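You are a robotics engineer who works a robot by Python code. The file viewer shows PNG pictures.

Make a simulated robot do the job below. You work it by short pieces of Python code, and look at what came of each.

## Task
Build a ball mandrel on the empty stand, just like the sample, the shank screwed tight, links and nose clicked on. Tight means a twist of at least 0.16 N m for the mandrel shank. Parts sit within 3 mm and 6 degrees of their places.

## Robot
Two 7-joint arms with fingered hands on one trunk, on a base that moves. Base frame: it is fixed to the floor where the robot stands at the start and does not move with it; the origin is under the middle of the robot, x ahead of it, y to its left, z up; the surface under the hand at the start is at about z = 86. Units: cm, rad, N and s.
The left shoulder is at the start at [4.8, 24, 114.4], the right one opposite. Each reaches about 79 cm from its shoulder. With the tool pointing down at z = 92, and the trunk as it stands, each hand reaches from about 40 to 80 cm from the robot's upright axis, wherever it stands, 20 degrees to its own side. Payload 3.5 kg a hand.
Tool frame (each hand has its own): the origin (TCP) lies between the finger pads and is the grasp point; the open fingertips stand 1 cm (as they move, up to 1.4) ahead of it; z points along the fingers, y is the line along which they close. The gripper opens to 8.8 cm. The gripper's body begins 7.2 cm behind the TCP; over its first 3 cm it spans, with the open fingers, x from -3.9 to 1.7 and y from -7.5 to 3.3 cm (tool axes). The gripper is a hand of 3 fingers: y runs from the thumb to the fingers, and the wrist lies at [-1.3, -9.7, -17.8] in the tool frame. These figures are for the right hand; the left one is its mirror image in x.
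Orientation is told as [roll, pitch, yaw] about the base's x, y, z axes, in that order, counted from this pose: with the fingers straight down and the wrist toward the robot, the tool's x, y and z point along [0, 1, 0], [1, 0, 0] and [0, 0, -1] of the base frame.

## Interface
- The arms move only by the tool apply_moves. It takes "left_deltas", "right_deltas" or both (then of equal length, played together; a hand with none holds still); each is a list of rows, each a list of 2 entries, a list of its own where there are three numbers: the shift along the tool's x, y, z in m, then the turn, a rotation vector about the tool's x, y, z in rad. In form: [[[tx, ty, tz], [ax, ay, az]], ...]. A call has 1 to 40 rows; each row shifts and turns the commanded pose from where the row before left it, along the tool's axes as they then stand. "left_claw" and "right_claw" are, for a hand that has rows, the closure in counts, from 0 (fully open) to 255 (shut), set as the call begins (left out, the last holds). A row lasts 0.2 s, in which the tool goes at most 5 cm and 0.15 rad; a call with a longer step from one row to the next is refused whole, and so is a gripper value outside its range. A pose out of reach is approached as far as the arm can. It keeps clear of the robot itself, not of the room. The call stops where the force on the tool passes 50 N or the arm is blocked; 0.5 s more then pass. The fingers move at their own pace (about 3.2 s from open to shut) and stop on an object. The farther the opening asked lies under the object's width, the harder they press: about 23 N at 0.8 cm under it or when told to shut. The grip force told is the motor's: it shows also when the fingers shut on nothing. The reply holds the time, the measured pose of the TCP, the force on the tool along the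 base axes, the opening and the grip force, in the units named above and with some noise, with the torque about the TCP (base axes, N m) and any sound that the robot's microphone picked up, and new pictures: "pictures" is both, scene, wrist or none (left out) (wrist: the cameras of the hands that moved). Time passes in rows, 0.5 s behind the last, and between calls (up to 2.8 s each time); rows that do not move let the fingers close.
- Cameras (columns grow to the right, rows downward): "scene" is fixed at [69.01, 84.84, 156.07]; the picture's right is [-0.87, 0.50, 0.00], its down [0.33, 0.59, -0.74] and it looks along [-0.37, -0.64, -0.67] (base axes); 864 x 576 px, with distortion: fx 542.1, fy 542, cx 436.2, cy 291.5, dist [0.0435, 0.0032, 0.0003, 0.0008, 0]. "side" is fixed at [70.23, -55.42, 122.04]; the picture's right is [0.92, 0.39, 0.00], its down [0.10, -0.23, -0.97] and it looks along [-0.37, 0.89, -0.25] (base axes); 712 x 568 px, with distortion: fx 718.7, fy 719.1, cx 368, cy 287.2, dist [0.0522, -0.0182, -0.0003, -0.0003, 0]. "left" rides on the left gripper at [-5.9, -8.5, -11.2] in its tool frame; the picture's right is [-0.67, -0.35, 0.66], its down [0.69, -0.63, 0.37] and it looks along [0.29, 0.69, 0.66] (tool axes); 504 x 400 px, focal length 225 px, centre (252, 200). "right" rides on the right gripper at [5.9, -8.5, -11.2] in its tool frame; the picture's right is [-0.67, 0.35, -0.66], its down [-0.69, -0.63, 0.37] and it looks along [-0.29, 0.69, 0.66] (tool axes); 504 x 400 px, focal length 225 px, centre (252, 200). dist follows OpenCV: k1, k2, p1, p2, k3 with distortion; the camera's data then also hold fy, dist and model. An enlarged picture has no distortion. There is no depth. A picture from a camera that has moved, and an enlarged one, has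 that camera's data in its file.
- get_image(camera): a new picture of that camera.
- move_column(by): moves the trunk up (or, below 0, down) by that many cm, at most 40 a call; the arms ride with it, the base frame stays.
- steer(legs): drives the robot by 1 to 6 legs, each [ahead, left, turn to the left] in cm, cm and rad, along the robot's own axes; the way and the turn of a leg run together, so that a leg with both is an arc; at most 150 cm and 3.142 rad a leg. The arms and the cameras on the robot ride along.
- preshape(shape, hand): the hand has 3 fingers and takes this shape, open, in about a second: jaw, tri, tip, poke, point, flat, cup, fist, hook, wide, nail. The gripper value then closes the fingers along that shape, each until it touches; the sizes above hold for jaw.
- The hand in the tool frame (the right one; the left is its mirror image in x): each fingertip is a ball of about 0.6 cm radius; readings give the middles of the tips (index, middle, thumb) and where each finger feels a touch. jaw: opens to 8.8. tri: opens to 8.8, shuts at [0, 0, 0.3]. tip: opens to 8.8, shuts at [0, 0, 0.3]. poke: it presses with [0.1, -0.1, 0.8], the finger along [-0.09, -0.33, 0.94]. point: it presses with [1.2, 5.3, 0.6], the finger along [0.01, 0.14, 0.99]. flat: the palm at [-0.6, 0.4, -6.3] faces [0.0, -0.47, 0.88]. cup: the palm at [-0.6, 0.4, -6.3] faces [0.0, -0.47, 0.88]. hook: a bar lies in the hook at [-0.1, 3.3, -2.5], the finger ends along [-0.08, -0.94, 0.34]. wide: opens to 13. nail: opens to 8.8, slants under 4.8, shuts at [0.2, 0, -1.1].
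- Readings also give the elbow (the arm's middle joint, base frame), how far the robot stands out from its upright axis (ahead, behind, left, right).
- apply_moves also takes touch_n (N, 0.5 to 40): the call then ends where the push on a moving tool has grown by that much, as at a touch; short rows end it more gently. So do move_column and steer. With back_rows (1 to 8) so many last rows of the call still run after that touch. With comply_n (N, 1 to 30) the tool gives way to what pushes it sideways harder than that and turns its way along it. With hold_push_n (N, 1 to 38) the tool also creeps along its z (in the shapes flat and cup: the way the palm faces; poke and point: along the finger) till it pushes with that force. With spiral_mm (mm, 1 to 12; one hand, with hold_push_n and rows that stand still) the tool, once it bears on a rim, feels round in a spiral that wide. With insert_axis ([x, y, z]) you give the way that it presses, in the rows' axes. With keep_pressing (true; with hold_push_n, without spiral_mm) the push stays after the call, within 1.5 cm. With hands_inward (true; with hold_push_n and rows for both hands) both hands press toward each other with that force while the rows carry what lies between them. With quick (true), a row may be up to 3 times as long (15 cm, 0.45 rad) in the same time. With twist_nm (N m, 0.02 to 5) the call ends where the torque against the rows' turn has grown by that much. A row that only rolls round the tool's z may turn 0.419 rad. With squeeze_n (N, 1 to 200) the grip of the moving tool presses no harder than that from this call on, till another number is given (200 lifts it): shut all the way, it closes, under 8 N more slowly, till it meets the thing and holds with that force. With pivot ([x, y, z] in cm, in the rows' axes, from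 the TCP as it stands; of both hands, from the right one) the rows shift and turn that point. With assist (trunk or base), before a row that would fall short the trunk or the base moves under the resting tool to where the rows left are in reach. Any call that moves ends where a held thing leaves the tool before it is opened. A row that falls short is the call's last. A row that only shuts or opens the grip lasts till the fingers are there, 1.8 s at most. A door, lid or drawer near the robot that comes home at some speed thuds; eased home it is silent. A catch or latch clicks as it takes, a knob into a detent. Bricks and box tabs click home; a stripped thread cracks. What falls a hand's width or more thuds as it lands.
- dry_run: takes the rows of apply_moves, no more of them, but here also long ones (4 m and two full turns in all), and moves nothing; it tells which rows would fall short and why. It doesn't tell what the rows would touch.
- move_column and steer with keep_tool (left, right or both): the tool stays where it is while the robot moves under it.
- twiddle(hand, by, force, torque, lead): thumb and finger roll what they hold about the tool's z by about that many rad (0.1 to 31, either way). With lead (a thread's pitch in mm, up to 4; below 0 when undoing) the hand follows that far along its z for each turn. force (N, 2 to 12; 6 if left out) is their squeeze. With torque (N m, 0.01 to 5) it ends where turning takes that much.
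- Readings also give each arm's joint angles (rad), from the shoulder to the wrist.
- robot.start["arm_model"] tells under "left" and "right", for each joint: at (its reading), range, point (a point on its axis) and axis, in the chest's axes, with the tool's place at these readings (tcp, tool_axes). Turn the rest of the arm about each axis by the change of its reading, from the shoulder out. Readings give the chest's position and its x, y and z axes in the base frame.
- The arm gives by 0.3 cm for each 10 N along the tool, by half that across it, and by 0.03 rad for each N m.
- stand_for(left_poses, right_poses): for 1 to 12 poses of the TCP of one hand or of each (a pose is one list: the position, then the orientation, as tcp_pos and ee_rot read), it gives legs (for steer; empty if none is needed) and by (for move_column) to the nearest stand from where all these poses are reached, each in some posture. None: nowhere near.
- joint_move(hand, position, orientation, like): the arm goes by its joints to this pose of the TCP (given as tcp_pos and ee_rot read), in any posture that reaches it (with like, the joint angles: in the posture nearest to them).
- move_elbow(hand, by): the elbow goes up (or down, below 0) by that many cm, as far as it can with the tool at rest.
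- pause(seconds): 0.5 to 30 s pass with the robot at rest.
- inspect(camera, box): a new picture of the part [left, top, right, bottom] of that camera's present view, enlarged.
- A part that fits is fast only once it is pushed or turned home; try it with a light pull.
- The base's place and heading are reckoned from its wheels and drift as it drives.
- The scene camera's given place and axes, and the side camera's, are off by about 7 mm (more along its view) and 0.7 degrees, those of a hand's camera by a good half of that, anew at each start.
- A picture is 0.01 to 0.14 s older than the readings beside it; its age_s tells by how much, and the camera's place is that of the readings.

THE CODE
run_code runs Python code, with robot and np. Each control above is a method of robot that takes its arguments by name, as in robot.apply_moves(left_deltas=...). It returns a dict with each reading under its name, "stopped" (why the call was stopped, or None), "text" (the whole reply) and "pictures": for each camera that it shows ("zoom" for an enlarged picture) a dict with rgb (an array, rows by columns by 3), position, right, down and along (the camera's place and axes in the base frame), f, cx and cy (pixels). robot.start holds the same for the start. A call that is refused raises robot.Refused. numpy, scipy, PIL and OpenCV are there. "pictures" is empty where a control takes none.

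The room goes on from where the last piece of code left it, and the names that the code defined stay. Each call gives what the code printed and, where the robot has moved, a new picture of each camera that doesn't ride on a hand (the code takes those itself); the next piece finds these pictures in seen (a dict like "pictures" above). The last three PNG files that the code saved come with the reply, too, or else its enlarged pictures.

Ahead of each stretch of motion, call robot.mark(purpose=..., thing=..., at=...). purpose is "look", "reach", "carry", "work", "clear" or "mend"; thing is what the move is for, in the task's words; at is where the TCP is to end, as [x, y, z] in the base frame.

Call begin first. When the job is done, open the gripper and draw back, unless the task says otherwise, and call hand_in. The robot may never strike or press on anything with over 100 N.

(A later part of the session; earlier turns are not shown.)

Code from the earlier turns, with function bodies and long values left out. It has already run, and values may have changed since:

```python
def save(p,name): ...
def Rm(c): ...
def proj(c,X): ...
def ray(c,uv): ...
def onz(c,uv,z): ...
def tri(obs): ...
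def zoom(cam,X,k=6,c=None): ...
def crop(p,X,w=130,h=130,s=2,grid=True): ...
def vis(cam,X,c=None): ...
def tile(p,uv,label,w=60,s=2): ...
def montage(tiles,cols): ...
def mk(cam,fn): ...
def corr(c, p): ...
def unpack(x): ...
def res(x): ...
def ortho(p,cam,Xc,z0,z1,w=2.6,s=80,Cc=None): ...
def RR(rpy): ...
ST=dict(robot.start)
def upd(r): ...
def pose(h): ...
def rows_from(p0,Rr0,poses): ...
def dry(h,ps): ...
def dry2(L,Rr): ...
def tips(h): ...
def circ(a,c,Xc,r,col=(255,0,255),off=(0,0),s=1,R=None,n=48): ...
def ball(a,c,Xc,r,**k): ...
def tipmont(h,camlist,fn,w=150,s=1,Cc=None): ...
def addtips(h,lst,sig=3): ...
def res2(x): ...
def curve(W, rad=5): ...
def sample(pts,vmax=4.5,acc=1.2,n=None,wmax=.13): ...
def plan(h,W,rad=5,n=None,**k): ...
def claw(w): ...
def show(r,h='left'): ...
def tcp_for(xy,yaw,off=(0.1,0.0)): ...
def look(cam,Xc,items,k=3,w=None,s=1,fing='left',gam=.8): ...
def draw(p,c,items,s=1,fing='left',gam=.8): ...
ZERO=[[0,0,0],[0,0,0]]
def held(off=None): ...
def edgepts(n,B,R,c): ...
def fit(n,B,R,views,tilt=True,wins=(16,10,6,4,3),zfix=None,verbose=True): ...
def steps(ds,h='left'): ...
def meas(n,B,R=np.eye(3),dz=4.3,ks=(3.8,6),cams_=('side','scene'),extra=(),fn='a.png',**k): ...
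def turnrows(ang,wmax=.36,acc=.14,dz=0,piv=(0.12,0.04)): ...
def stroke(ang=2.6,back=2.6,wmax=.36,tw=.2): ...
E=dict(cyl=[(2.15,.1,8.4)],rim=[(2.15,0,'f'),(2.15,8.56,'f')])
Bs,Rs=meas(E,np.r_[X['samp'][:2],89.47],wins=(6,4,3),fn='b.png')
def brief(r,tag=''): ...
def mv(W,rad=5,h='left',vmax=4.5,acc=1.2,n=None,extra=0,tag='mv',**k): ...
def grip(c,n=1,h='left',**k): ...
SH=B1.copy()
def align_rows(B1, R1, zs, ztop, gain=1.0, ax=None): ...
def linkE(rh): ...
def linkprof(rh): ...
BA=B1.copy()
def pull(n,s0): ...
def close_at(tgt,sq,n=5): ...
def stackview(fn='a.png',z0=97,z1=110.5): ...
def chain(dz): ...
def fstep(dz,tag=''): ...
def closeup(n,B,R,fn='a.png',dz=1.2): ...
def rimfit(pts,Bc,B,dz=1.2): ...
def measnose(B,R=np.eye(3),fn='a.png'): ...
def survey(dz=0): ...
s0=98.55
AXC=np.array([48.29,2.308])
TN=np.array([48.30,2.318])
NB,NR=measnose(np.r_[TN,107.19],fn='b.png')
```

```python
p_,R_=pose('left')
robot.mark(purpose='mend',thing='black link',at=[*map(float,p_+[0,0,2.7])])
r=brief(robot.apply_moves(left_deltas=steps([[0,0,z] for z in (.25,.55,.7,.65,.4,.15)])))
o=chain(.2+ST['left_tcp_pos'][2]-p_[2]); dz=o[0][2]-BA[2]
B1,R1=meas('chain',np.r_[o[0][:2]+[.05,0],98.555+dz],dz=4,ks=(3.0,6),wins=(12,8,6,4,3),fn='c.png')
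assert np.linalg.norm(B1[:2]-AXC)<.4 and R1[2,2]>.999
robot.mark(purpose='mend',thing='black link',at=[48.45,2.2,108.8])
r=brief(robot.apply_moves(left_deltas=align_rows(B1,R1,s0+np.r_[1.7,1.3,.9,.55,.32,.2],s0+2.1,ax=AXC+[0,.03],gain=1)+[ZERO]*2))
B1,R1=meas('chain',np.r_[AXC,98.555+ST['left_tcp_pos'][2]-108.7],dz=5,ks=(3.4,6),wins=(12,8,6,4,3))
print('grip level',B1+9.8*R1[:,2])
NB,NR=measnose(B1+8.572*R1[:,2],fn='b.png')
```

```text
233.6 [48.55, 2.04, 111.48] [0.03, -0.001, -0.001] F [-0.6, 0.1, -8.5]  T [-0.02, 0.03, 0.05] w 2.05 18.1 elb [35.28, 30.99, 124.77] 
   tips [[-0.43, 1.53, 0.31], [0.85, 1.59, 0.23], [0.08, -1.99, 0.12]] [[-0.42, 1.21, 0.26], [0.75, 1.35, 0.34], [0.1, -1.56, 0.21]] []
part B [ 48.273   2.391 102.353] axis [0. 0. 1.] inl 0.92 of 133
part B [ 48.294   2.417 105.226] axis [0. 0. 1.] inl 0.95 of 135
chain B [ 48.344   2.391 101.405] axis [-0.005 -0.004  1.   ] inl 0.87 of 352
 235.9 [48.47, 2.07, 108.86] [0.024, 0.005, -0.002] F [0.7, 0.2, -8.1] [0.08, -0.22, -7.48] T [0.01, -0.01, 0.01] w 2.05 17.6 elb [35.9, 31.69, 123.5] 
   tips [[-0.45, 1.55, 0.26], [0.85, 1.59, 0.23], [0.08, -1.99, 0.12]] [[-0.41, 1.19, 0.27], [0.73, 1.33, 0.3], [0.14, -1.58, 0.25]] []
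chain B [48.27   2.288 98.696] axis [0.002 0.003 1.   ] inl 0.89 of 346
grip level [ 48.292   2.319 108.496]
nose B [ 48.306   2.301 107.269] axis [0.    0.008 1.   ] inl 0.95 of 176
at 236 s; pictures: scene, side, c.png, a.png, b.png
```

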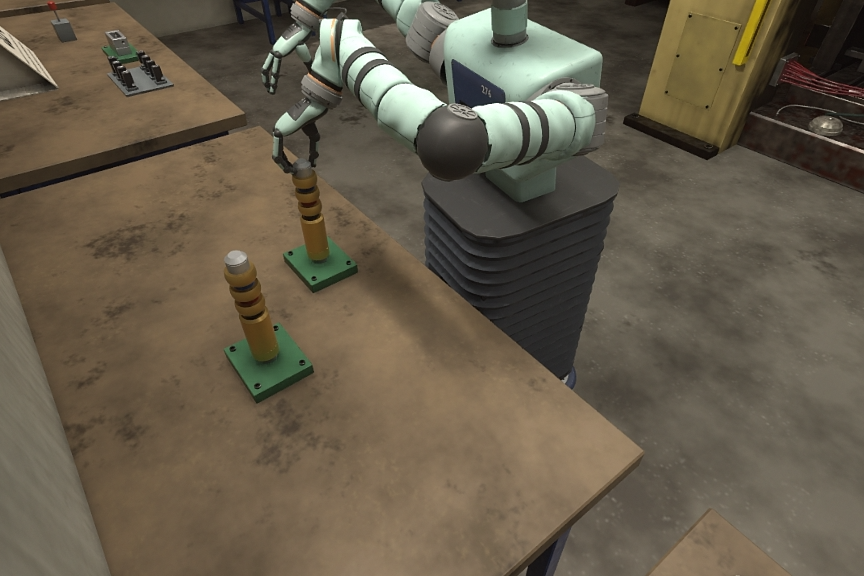

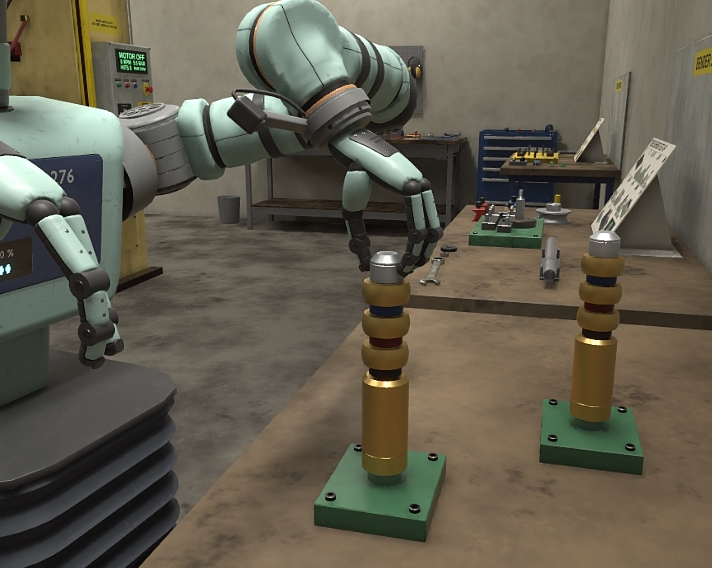

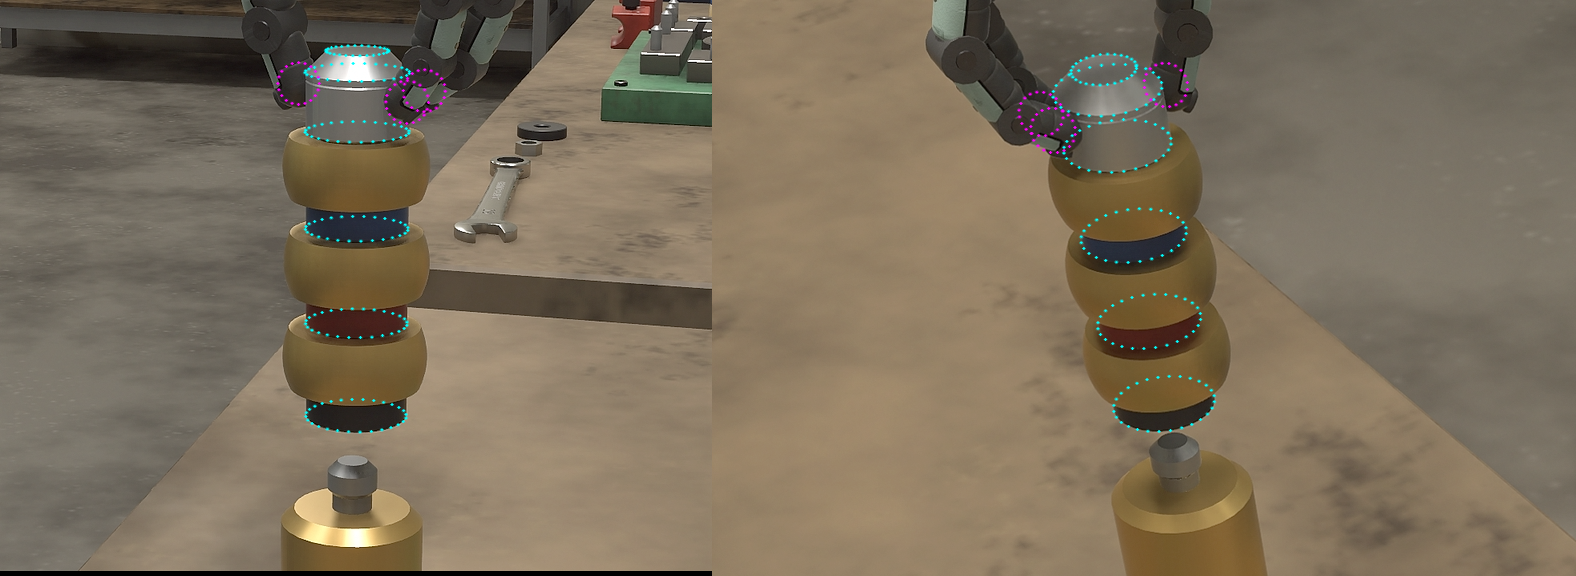

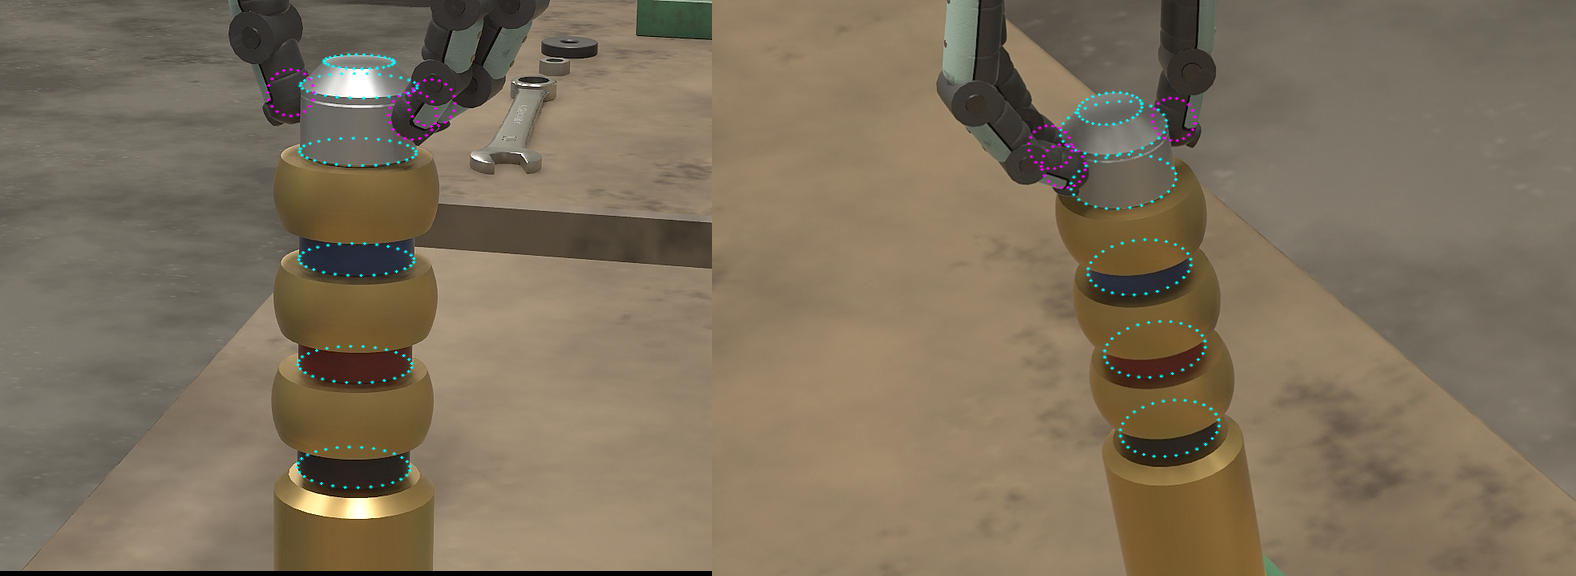

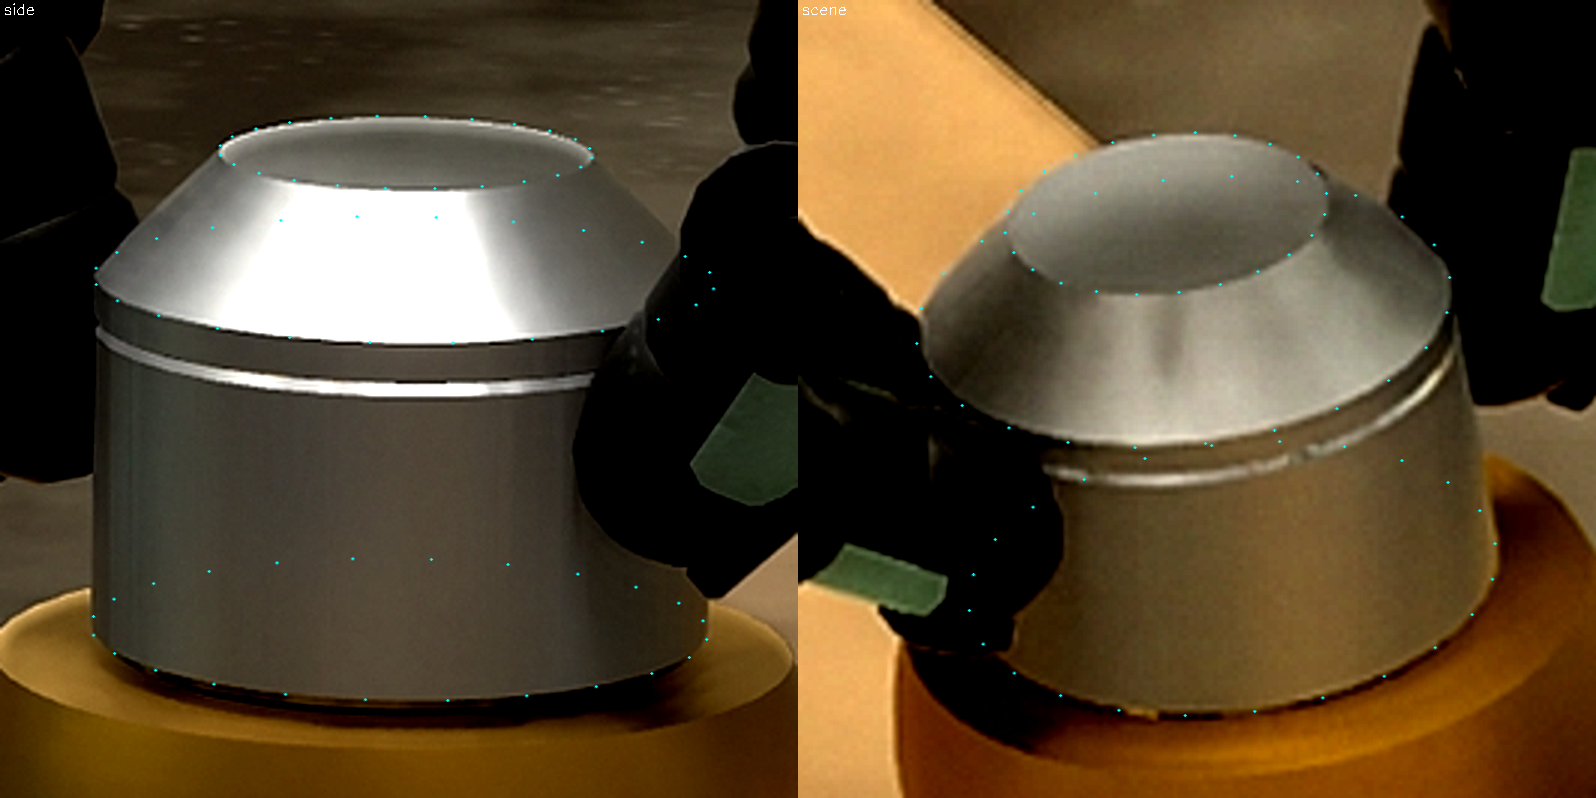

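```python
r=grip(claw(3.8))
B1,R1=meas('chain',np.r_[AXC,98.58],dz=5,ks=(3.4,6),wins=(12,8,6,4,3))
NB,NR=measnose(B1+8.572*R1[:,2],fn='b.png')
```

```text
grip 237.6 [48.43, 2.06, 108.9] [0.024, 0.005, -0.002] F [-0.4, -0.3, -0.2] [0.03, -0.03, -1.92] T [0.01, 0.0, 0.01] w 3.79 0.1 elb [35.8, 31.45, 123.45] 
   tips [[-0.54, 2.46, 0.38], [0.89, 2.51, 0.3], [0.0, -2.61, 0.3]] None ['heard: snap']
chain B [48.287  2.317 98.557] axis [-0. -0.  1.] inl 0.92 of 356
nose B [ 48.301   2.305 107.131] axis [-0.001  0.002  1.   ] inl 0.99 of 192
at 238 s; pictures: scene, side, a.png, b.png
```

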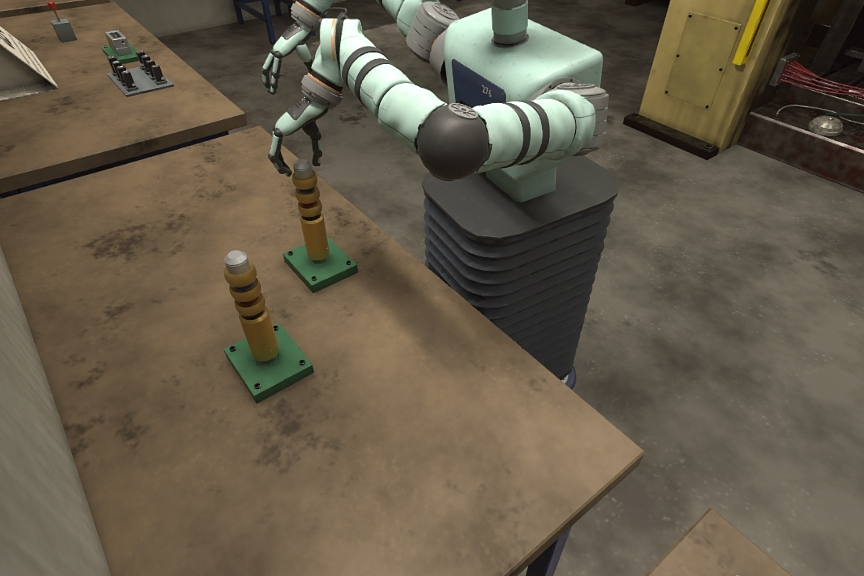

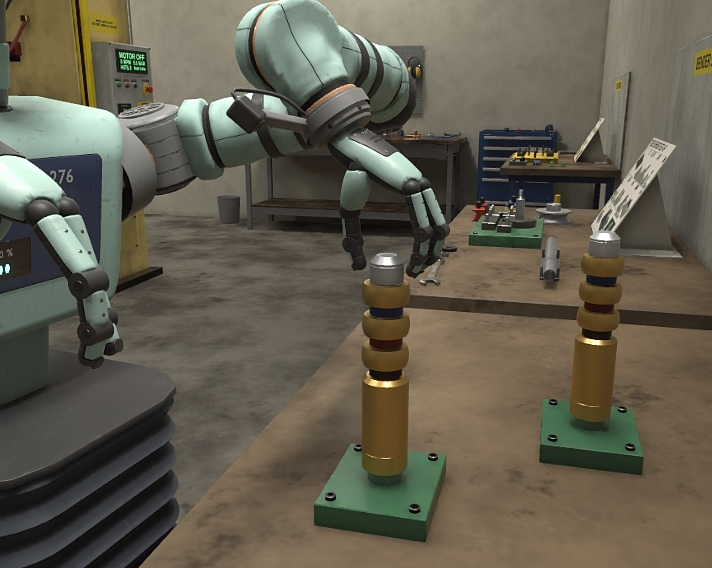

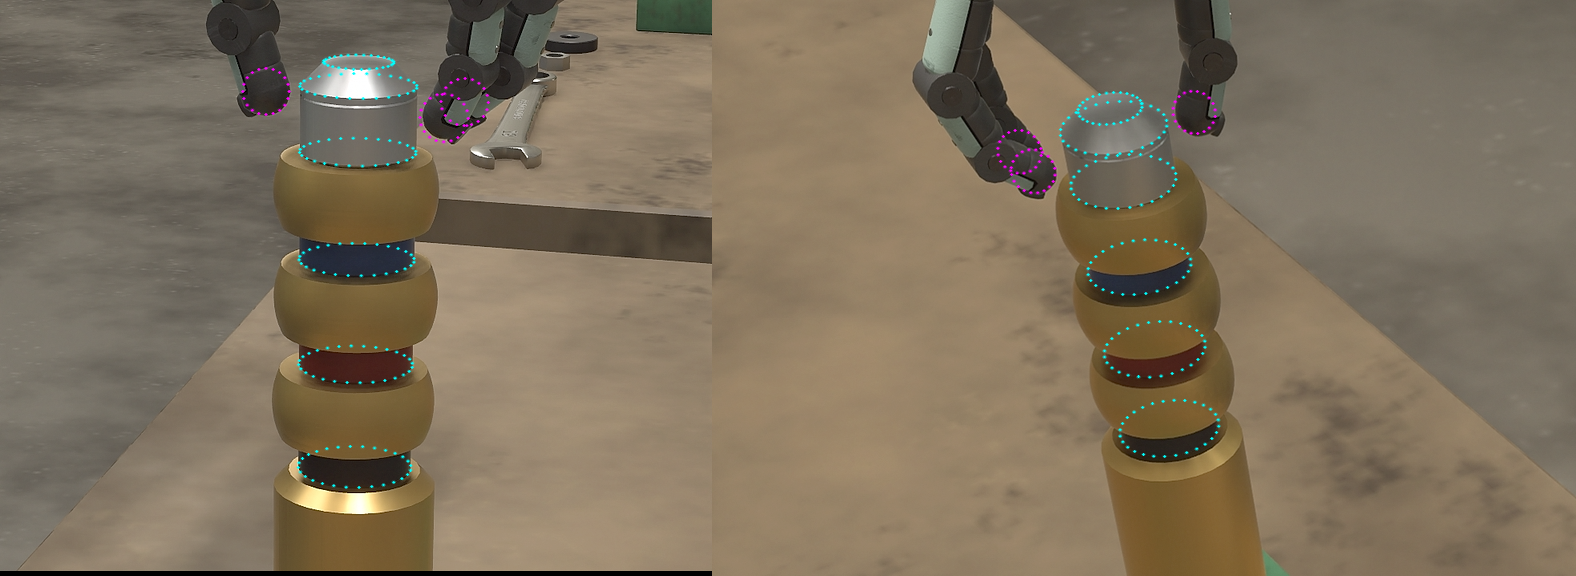

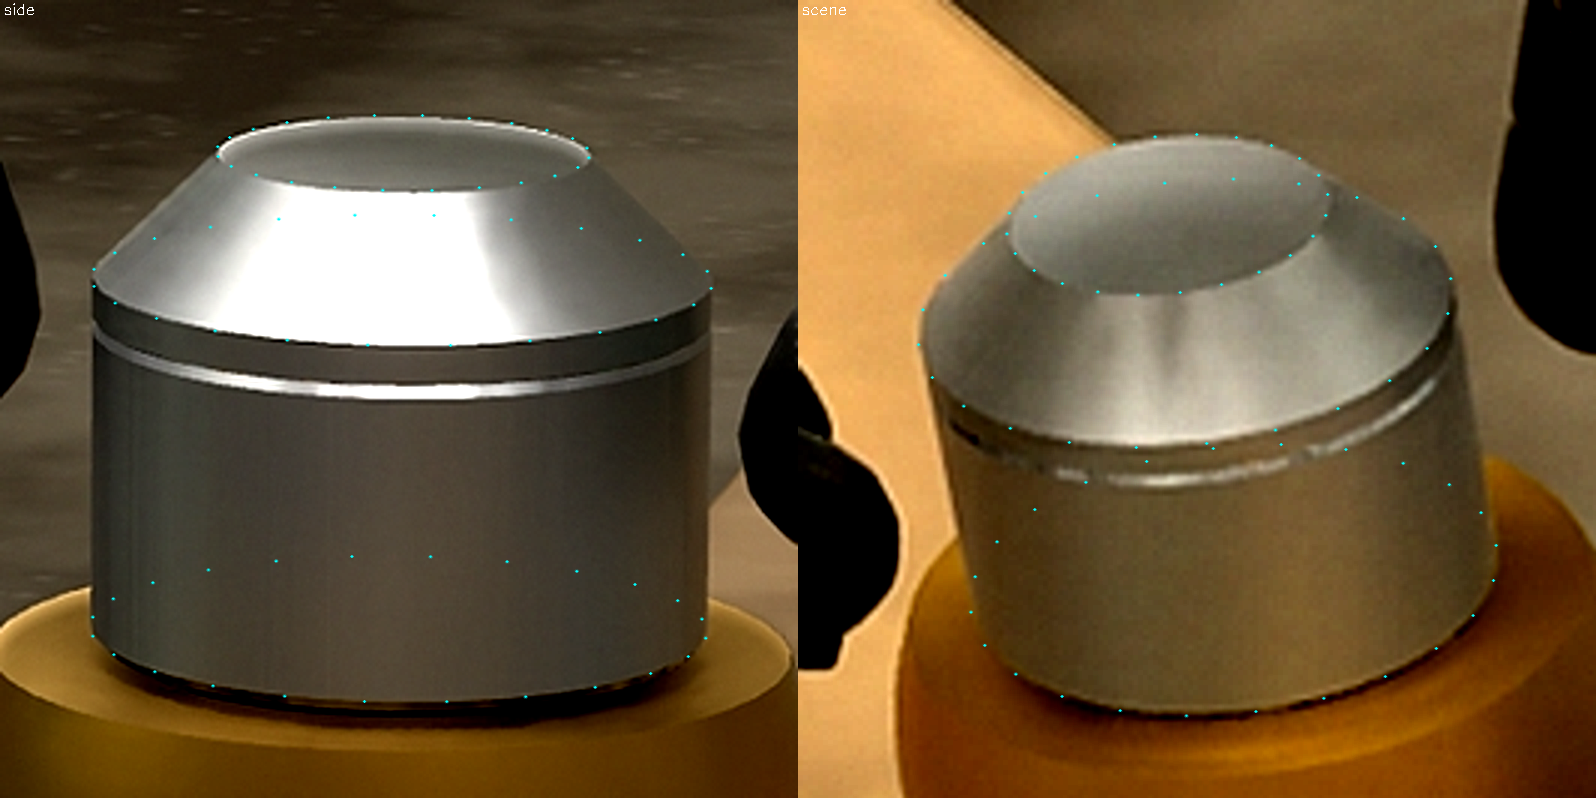

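```python
p_,R_=pose('left')
robot.mark(purpose='clear',thing='ball mandrel',at=[46.0,22.0,118.0])
r=mv([[*p_[:2],116,0],[46,22,118,-.15]],rad=[4.5],left_claw=0,vmax=3.5,acc=1.0)
B1,R1=meas('chain',np.r_[AXC,98.56],dz=5,ks=(3.4,6),wins=(6,4,3),fn='b.png')
Bc,Rc=meas('chain',np.r_[Bs[:2],98.54],dz=5,ks=(3.4,5),wins=(8,6,4,3),fn='c.png')
Bf,Rf=meas(E,SH,wins=(6,4,3),fn='c.png'); print('shank when tightened',SH,'sample',Bs)
o=survey()
stackview()
```

```text
mv 240.7 [46.02, 22.01, 118.09] [0.005, -0.003, -0.142] F [0.2, 0.4, 0.0]  T [-0.05, 0.01, 0.0] w 8.28 0.2 elb [24.01, 47.31, 123.47] 
   tips [[-0.48, 5.05, 0.21], [0.89, 5.04, 0.32], [0.05, -5.08, 0.05]] None []
chain B [48.289  2.325 98.555] axis [-0.    -0.001  1.   ] inl 0.89 of 360
chain B [64.675 21.826 98.542] axis [ 0.    -0.002  1.   ] inl 0.87 of 349
part B [48.274  2.325 89.539] axis [ 0.001 -0.     1.   ] inl 0.97 of 355
shank when tightened [48.278  2.327 89.539] sample [64.671 21.846 89.517]
black part B [48.288  2.311 98.529] axis [0. 0. 1.] inl 0.74 of 62
ball1 part B [48.228  2.323 99.497] axis [0. 0. 1.] inl 0.97 of 134
red part B [ 48.29    2.328 101.429] axis [0. 0. 1.] inl 0.93 of 61
ball2 part B [ 48.257   2.36  102.375] axis [0. 0. 1.] inl 0.95 of 134
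blue part B [ 48.291   2.327 104.311] axis [0. 0. 1.] inl 0.97 of 66
ball3 part B [ 48.246   2.338 105.252] axis [0. 0. 1.] inl 0.95 of 135
at 241 s; pictures: scene, side, b.png, c.png, a.png
```

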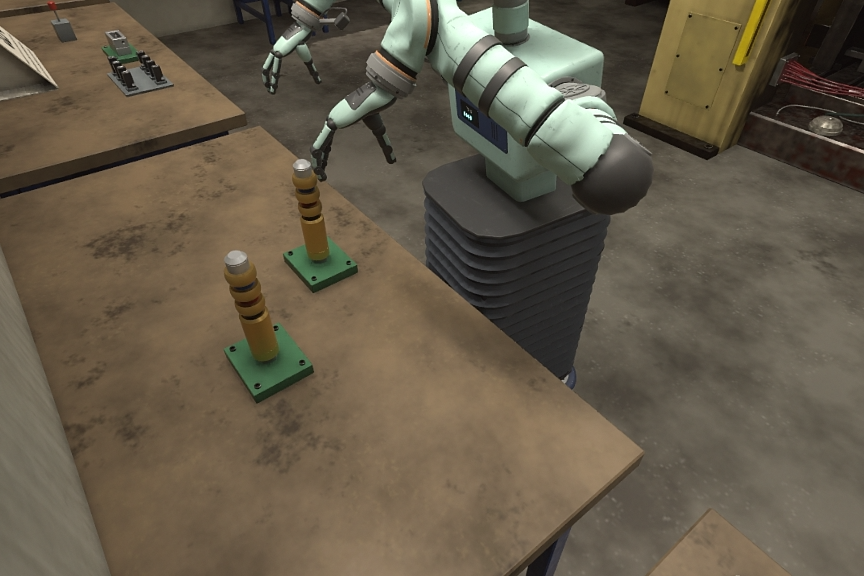

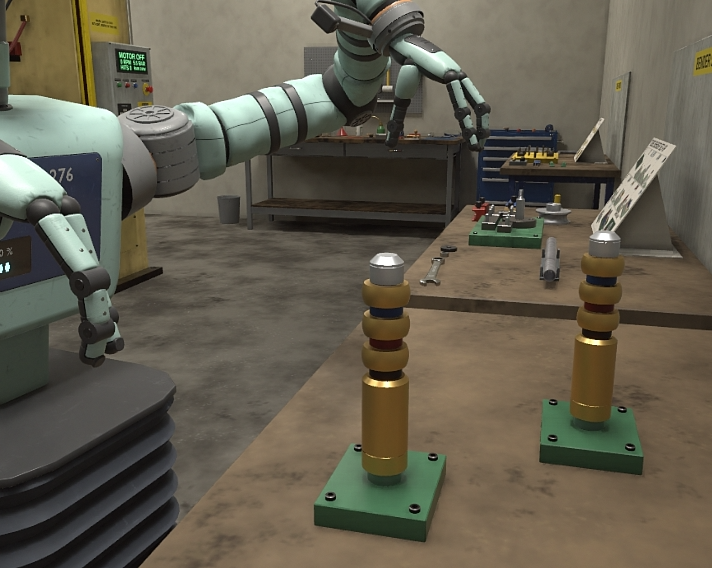

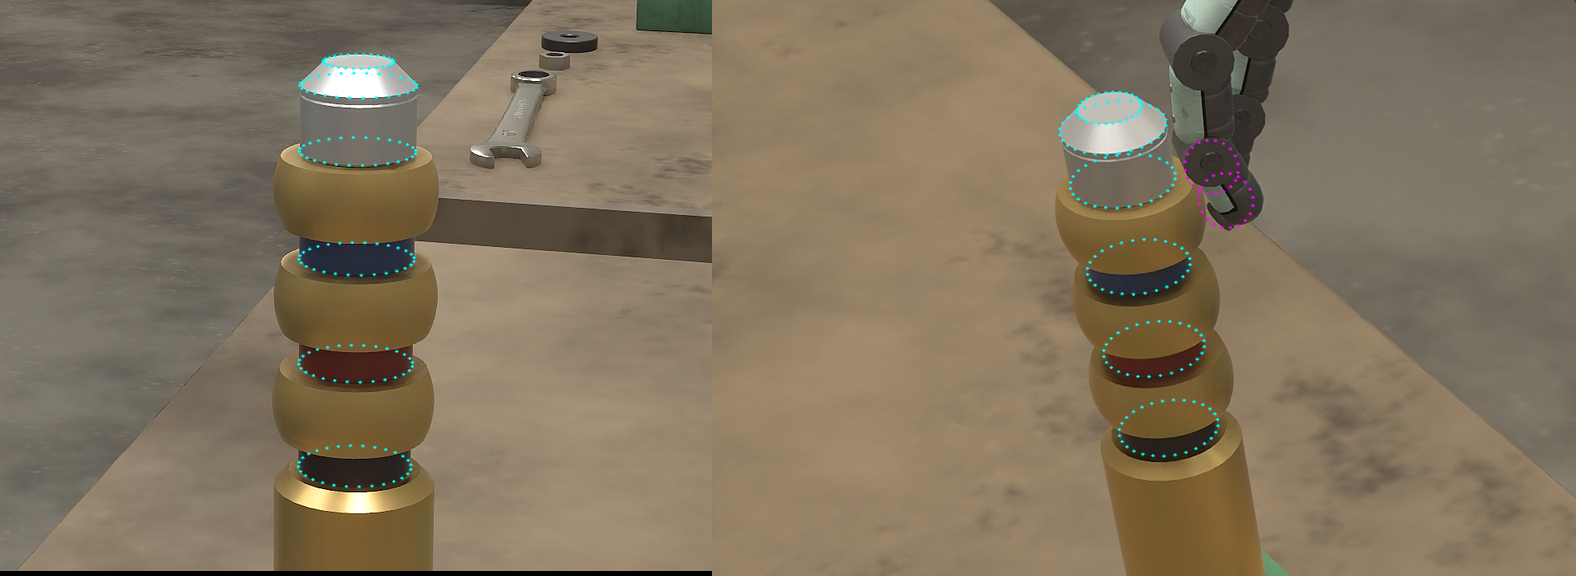

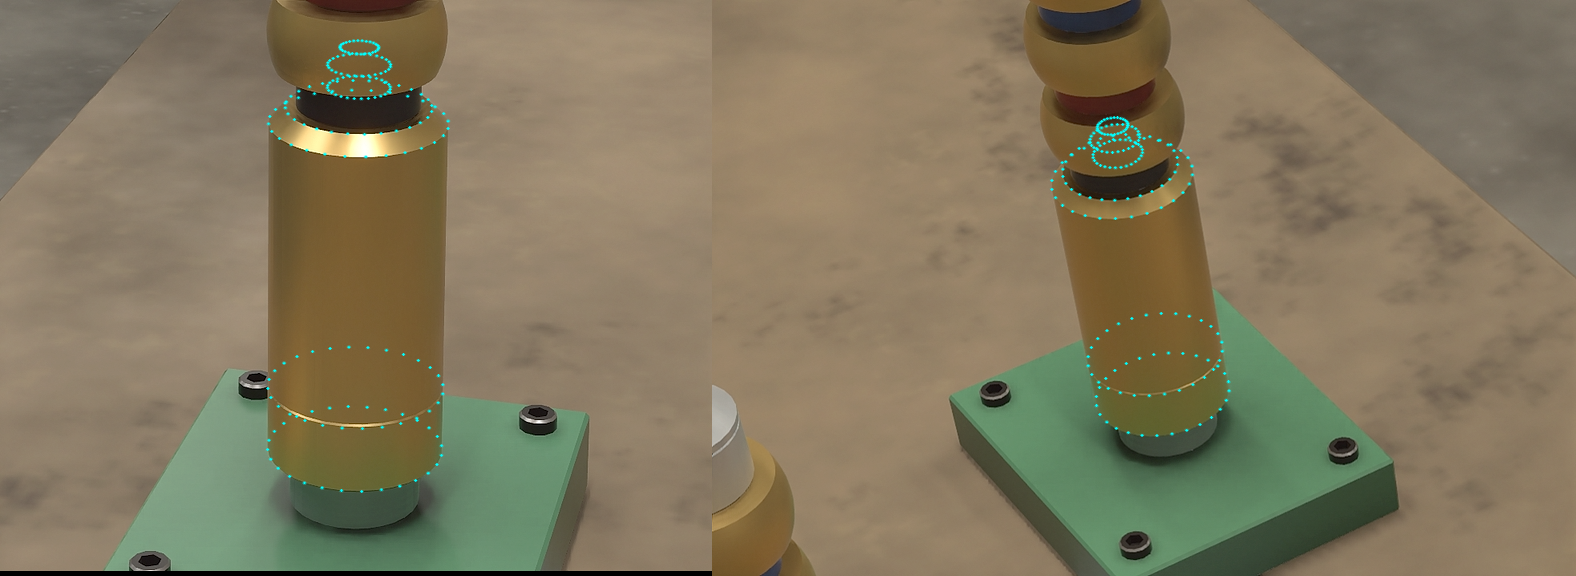

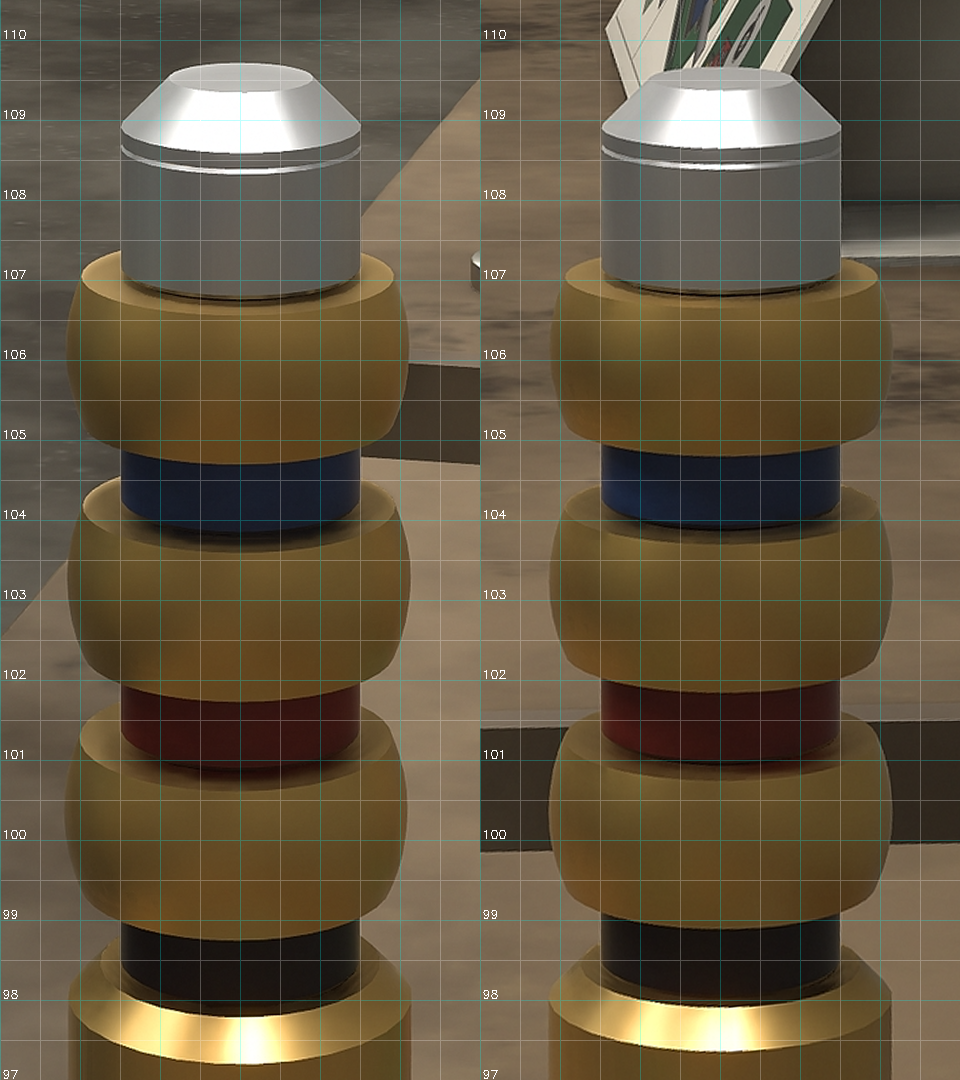

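Request:
hand_in()

```text
Handed in.
```

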